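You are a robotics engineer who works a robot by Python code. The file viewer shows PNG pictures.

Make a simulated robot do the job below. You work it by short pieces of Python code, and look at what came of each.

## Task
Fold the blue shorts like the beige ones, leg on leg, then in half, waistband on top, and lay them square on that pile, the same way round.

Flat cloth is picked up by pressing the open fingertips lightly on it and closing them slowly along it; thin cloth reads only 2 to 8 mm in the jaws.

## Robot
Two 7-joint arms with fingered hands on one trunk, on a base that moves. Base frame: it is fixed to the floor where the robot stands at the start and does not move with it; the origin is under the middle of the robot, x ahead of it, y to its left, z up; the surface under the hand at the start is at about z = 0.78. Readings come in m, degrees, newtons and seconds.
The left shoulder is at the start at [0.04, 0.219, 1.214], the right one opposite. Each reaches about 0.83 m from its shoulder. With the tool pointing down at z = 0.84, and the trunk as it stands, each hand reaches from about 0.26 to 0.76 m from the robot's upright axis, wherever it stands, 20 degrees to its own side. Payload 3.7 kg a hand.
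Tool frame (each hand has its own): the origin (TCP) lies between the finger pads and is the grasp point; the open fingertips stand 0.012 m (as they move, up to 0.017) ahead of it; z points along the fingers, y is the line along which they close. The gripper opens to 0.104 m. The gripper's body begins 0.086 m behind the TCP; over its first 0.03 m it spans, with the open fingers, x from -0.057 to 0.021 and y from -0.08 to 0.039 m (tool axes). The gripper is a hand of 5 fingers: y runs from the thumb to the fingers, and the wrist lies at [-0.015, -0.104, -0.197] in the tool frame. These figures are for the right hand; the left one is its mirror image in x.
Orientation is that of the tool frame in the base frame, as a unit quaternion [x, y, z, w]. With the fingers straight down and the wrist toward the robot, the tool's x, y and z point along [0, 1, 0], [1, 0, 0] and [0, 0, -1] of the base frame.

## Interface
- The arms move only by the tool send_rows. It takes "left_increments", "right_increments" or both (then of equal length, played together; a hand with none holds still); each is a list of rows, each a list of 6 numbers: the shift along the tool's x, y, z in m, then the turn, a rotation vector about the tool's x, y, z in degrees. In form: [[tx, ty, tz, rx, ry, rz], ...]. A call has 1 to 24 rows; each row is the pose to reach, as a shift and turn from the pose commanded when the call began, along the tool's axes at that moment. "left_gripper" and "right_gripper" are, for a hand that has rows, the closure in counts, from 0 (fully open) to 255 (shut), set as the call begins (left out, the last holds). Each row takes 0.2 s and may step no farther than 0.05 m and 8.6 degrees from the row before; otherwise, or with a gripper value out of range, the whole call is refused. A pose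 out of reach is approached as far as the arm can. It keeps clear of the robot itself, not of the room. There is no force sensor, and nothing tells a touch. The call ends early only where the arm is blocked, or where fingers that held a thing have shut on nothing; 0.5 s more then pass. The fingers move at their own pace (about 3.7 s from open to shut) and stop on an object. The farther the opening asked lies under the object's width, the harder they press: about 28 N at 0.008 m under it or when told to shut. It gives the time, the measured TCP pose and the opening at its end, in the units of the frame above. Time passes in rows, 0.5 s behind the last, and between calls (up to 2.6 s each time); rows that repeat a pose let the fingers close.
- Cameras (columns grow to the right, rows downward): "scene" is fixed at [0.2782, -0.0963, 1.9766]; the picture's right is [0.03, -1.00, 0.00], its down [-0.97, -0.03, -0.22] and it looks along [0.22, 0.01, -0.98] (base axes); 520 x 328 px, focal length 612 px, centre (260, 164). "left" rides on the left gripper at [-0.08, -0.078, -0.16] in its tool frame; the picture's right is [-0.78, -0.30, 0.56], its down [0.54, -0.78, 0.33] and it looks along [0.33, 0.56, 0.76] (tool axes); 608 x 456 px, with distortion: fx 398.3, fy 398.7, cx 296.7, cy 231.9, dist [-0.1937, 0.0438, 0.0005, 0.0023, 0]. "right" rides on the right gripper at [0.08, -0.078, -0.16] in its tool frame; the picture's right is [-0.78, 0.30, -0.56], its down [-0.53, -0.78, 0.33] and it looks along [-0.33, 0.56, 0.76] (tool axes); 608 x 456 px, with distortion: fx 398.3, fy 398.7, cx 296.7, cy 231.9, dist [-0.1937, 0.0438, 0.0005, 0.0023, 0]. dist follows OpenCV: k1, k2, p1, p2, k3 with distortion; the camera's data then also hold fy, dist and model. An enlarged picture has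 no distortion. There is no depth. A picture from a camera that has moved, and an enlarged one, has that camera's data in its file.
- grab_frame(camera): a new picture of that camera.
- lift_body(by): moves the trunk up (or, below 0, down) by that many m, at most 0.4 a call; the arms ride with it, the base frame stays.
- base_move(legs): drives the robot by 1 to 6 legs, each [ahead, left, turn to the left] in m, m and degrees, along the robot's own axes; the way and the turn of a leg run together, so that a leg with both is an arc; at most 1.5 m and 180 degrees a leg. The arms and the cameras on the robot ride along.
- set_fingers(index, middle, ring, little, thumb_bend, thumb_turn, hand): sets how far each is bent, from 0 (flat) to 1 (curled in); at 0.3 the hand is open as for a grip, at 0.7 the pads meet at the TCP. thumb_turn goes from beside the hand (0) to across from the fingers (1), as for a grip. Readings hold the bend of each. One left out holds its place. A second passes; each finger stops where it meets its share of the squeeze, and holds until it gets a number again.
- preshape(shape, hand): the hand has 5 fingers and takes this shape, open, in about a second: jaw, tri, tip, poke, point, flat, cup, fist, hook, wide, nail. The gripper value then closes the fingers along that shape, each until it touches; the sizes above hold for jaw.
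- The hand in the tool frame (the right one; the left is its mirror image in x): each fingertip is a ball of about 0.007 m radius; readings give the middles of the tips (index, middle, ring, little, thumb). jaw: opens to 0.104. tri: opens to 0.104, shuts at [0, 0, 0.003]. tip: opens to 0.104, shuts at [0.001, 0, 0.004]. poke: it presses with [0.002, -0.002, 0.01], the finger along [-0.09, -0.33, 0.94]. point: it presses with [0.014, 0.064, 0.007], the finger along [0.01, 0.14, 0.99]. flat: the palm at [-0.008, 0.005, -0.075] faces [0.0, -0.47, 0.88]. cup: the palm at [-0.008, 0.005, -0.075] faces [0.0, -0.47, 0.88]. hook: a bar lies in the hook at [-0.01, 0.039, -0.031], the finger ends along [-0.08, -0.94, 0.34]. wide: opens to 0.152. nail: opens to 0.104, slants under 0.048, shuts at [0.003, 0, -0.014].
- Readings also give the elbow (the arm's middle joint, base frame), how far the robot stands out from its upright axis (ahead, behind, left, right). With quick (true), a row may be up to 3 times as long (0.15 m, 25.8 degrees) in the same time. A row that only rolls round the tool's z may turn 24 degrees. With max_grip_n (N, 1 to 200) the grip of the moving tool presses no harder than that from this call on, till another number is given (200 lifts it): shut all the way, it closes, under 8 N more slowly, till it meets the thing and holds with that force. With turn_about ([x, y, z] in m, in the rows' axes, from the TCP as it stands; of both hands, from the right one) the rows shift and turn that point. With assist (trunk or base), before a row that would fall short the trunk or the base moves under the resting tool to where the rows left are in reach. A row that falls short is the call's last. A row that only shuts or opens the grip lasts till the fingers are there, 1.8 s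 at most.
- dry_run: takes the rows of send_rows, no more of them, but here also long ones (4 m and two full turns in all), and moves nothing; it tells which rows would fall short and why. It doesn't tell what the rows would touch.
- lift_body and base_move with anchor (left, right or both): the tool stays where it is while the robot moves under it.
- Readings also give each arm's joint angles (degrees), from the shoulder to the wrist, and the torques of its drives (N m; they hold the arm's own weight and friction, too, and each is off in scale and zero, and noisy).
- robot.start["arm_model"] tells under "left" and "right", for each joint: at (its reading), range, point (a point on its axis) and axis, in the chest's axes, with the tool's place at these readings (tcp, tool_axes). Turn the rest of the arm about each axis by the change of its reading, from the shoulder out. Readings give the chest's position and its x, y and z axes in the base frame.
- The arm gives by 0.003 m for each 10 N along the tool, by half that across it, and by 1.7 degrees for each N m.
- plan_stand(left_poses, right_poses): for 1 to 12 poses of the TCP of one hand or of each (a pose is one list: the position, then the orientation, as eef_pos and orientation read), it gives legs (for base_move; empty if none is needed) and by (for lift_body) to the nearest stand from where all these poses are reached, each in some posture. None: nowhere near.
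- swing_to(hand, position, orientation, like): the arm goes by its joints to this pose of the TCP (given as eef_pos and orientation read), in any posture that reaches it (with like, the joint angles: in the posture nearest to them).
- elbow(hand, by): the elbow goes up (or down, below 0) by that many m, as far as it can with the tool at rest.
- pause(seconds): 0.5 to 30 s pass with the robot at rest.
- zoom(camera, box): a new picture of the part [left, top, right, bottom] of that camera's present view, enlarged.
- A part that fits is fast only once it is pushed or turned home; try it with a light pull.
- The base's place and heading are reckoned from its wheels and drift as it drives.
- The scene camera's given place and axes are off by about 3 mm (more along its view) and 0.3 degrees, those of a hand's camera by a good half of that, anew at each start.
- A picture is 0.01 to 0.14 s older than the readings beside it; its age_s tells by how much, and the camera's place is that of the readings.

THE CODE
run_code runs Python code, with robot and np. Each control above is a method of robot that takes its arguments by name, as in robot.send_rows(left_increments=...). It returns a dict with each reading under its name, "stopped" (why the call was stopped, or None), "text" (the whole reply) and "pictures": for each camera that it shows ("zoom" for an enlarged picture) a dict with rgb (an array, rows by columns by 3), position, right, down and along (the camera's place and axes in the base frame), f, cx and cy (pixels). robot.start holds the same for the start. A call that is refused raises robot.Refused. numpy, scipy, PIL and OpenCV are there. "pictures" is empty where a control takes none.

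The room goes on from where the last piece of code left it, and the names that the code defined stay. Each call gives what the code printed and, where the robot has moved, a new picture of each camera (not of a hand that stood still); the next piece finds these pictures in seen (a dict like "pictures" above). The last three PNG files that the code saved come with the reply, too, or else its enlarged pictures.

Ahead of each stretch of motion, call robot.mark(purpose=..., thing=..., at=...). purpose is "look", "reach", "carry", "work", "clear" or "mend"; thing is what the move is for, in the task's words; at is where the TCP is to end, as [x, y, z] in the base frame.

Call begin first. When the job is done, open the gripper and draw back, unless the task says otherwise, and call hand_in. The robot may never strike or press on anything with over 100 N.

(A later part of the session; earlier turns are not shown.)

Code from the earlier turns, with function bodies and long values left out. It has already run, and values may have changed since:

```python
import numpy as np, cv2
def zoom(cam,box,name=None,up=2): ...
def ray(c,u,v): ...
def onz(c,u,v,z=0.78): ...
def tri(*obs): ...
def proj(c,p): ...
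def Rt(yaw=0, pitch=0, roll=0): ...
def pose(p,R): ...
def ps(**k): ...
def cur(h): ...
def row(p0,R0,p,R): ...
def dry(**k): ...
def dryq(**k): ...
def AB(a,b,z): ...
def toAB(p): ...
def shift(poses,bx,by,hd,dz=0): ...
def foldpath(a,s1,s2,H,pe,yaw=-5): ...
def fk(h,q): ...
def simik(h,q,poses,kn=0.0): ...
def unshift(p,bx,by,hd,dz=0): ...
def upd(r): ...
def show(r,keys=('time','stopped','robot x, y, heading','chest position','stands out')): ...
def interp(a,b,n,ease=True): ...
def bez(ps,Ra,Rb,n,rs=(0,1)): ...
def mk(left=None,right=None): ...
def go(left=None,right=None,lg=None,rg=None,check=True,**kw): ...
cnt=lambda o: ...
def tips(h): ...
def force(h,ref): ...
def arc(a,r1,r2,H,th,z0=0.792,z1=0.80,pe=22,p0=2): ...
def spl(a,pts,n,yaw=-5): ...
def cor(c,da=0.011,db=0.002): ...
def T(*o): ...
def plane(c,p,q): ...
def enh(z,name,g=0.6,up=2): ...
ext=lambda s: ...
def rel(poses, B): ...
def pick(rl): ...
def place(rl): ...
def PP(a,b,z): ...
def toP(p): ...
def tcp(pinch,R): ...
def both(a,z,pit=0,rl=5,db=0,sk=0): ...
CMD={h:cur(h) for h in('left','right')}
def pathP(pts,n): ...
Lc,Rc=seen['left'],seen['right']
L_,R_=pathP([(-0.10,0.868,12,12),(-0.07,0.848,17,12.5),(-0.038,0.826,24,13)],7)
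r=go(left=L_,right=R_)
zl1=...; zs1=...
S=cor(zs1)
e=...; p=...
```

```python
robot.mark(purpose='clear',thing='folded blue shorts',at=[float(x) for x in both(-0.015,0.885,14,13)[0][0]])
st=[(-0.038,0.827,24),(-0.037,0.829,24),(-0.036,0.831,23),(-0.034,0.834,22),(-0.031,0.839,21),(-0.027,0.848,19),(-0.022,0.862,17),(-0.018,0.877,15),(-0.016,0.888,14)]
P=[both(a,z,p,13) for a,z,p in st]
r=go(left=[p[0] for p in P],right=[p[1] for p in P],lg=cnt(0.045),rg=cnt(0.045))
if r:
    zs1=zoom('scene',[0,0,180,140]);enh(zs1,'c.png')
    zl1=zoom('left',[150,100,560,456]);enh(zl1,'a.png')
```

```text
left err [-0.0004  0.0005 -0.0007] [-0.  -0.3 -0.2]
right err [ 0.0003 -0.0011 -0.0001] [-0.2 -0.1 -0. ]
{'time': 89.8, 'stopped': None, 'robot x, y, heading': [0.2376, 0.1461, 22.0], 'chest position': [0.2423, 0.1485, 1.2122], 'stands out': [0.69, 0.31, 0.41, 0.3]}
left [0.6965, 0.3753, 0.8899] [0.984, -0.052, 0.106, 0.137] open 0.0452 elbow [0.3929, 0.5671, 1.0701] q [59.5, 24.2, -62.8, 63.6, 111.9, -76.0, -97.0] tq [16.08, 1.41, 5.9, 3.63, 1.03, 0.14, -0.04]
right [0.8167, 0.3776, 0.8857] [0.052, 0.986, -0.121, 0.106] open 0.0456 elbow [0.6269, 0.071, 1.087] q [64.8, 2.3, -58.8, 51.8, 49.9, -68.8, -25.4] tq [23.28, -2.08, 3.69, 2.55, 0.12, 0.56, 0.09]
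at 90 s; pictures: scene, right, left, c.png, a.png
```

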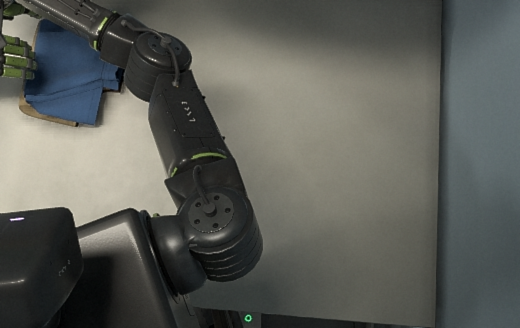

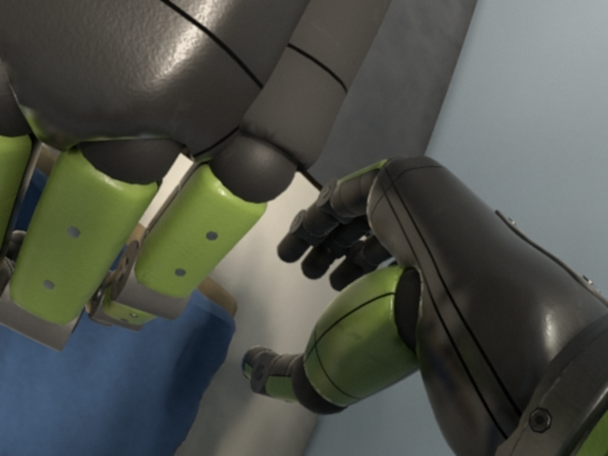

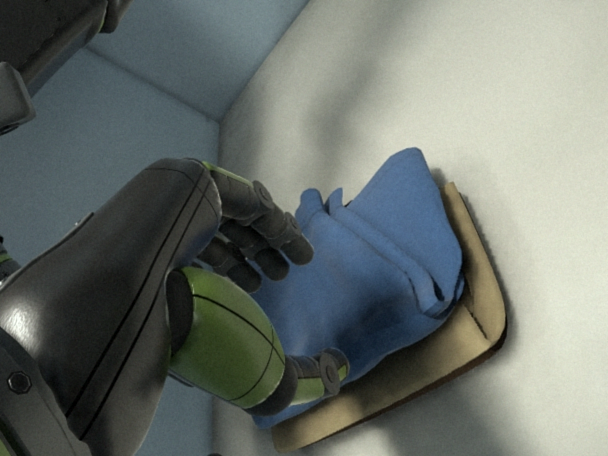

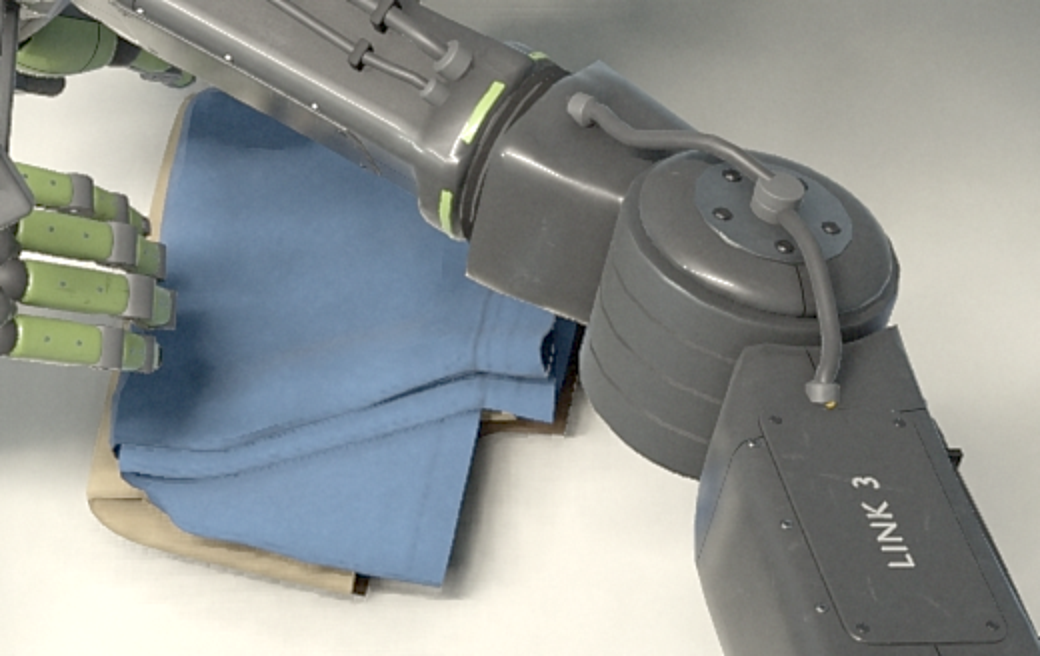

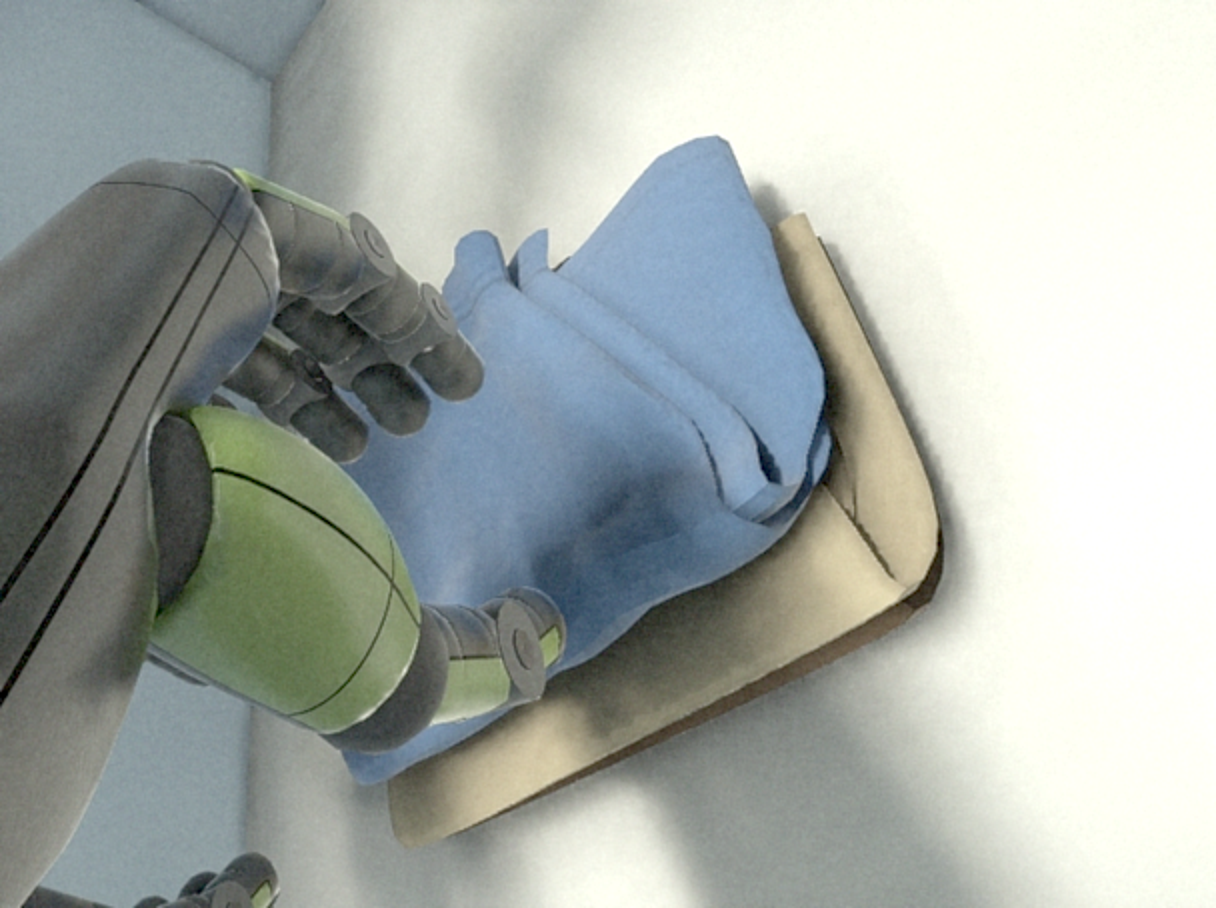

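```python
eL=np.array([0.585,0.44,0.96]); eR=np.array([0.69,0.02,0.95])
robot.mark(purpose='clear',thing='folded blue shorts on the pile',at=[float(x) for x in eR])
Lq=bez([CMD['left'][0],CMD['left'][0]+[-0.04,0.04,0.05],eL],CMD['left'][1],Rt(-80,10,15),14)
Rq=bez([CMD['right'][0],CMD['right'][0]+[-0.01,-0.15,0.07],eR],CMD['right'][1],Rt(60,10,-10),14)
r=go(left=Lq,right=Rq,lg=0,rg=0)
if r:
    zs1=zoom('scene',[5,5,155,140],'c.png')
```

```text
left err [-0.0001 -0.0009 -0.0006] [-0.2 -0.1 -0.1]
right err [ 0.     -0.0001 -0.0001] [ 0.  -0.2 -0.1]
{'time': 93.9, 'stopped': None, 'robot x, y, heading': [0.2376, 0.1461, 22.0], 'chest position': [0.2402, 0.1464, 1.2119], 'stands out': [0.48, 0.31, 0.55, 0.61]}
left [0.5849, 0.4391, 0.9594] [0.983, 0.097, 0.138, 0.077] open 0.1018 elbow [0.246, 0.66, 1.1091] q [53.6, 56.5, -57.9, 107.0, 107.6, -60.4, -69.8] tq [11.29, 4.17, 6.5, 2.55, 0.61, 0.66, -0.04]
right [0.69, 0.0199, 0.9499] [0.265, 0.956, 0.062, 0.108] open 0.1037 elbow [0.485, -0.3312, 1.244] q [10.0, 97.4, -35.6, 136.6, 40.2, -25.2, 32.6] tq [6.05, 7.72, 4.99, -0.49, -0.04, 0.62, -0.07]
at 94 s; pictures: scene, right, left, c.png
```

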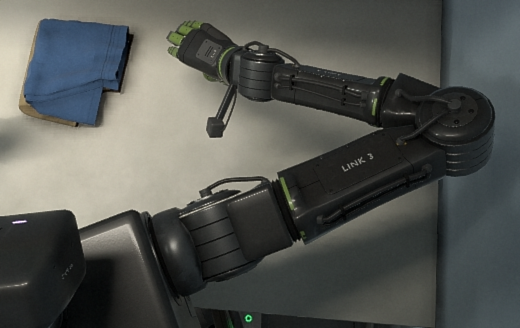

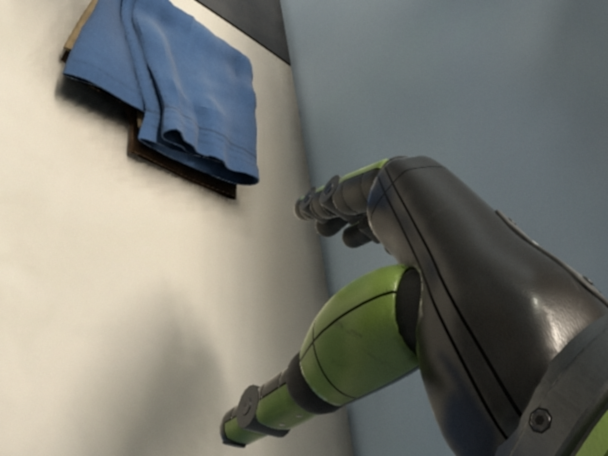

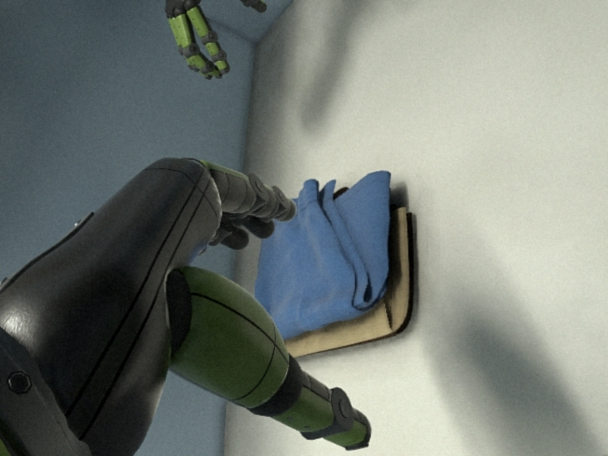

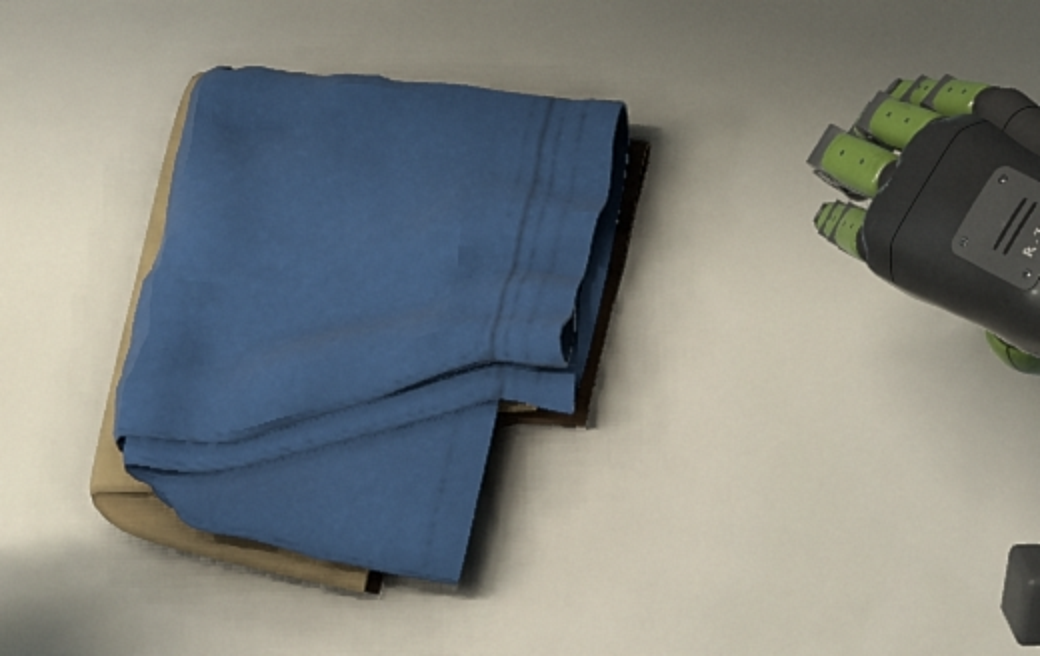

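```python
S=cor(zs1)
zr1=zoom('right',[40,0,290,215]);enh(zr1,'a.png')
zl1=zoom('left',[240,155,440,370]);enh(zl1,'b.png')
Q={}
for n,(u,v,z) in dict(foldFar=(200,72,0.818),wFar=(625,102,0.818),wNearTop=(567,365,0.818),wNear=(573,414,0.81),hemOut=(457,584,0.808),hem2=(498,402,0.808),foldNear=(125,468,0.818),notch=(185,528,0.81)).items():
    Q[n]=toP(onz(S,u/2,v/2,z)); print(n,Q[n])
print('beige foldNear',toP(onz(S,92/2,492/2,0.803)),'hem2',toP(onz(S,365/2,592/2,0.795)),'foldFar',toP(onz(S,192/2,78/2,0.803)))
ang=lambda d:np.degrees(np.arctan2(d[1],d[0]))
print('far edge',ang(Q['foldFar']-Q['wFar']),'fold edge',ang(Q['foldFar']-Q['foldNear'])-90,'waist',ang(Q['wFar']-Q['wNear'])-90)
Rc=seen['right']
for n,o in dict(wFar=((S,625/2,102/2),(Rc,258,181)),wNear=((S,573/2,414/2),(Rc,138,140)),wTop=((S,567/2,365/2),(Rc,162,138)),hem=((S,457/2,584/2),(Rc,64,74))).items():
    p,e=tri(*o);print(n,toP(p),p[2],e)
```

```text
foldFar [-0.0021 -0.0074]
wFar [-0.1819  0.0083]
wNearTop [-0.1828 -0.1102]
wNear [-0.1873 -0.1281]
hemOut [-0.1555 -0.2068]
hem2 [-0.1549 -0.1274]
foldNear [-0.0139 -0.1831]
notch [-0.0409 -0.2021]
beige foldNear [ 0.0037 -0.1914] hem2 [-0.1146 -0.2132] foldFar [ 0.0075 -0.0043]
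far edge -4.987486133061996 fold edge -3.844315000858259 waist -2.2831029940115997
wFar [-0.1823  0.0144] 0.8113891038048238 [0.004, 0.004]
wNear [-0.1818 -0.1198] 0.790665260892464 [0.0022, 0.0022]
wTop [-0.1793 -0.1027] 0.8045294727238107 [0.003, 0.003]
hem [-0.1516 -0.2025] 0.7971718893518353 [0.0017, 0.0017]
at 94 s; pictures: a.png, b.png
```

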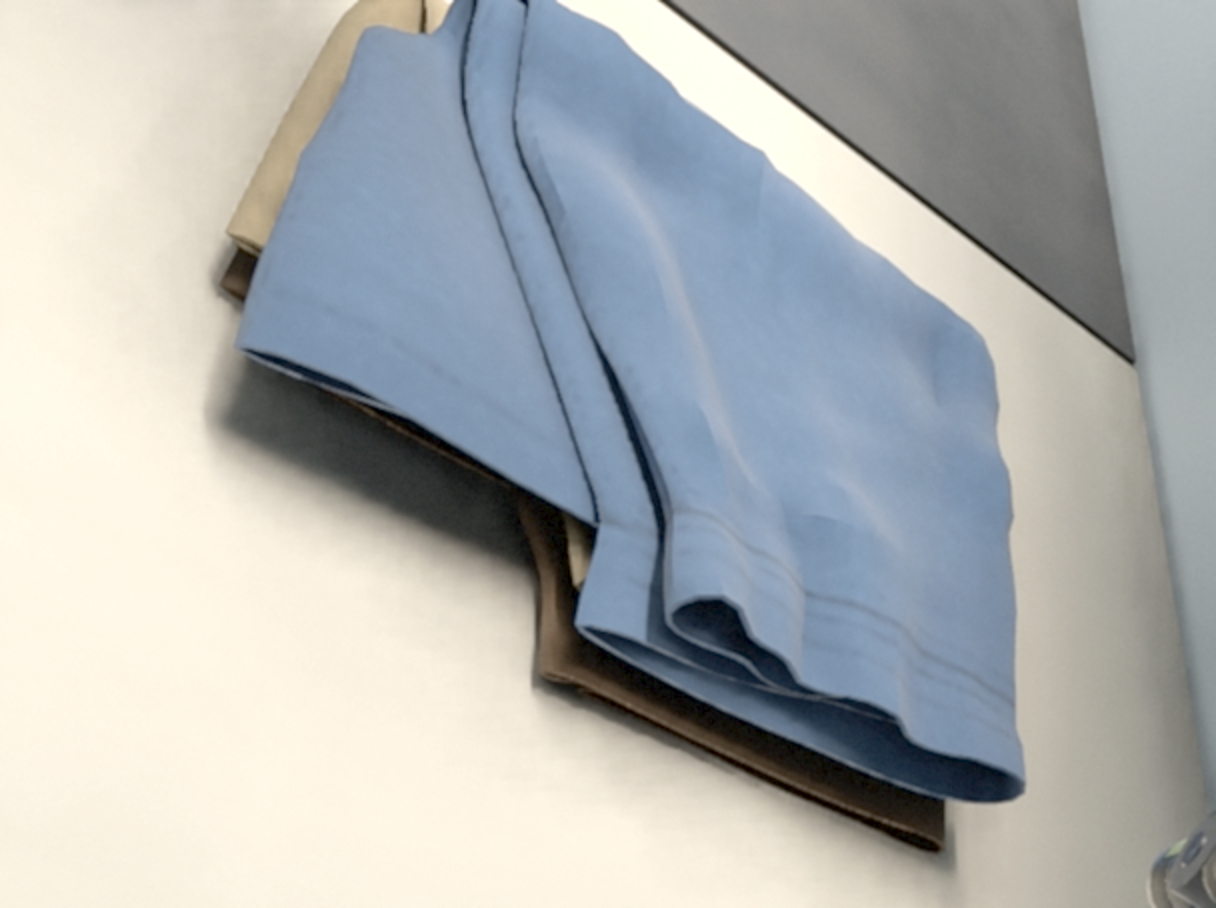

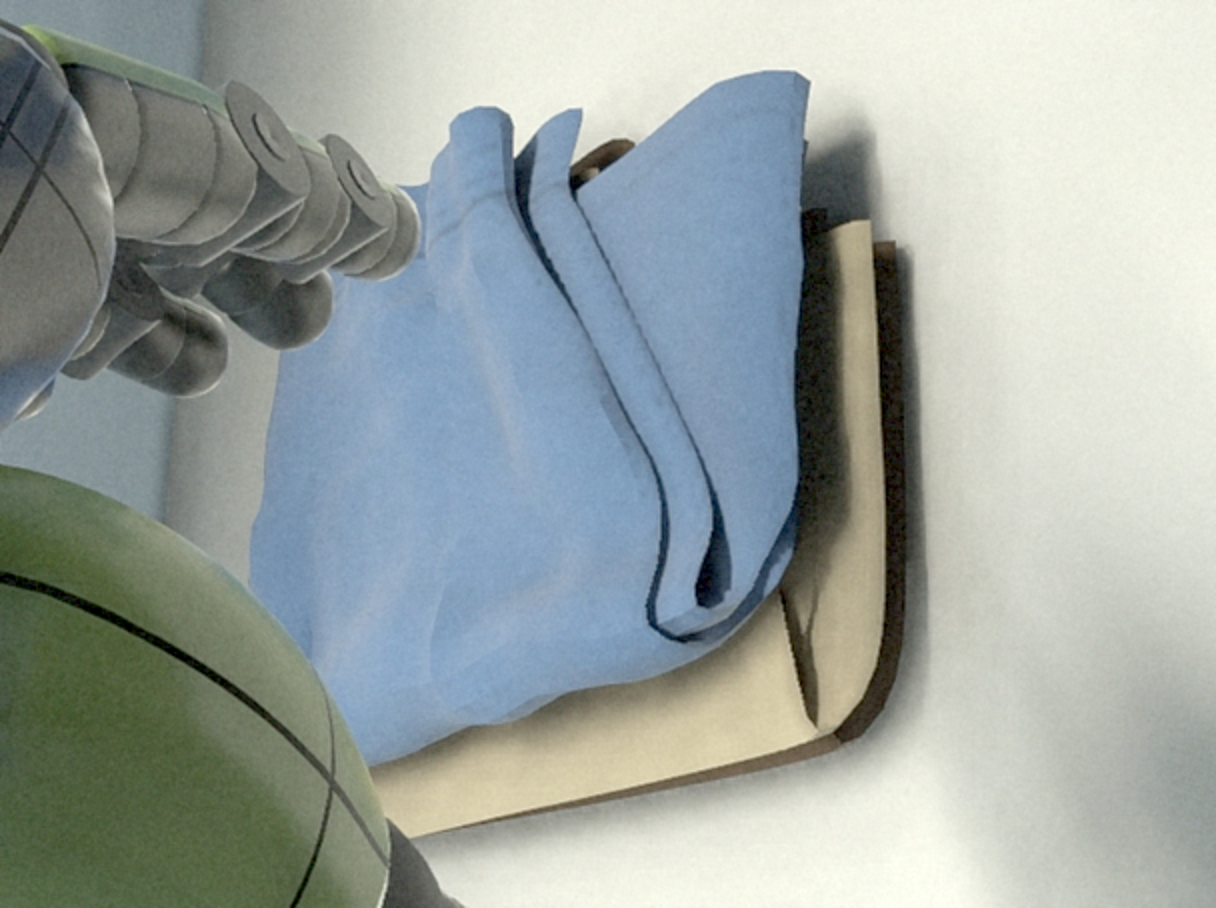

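Request:
hand_in()

```text
Handed in.
```

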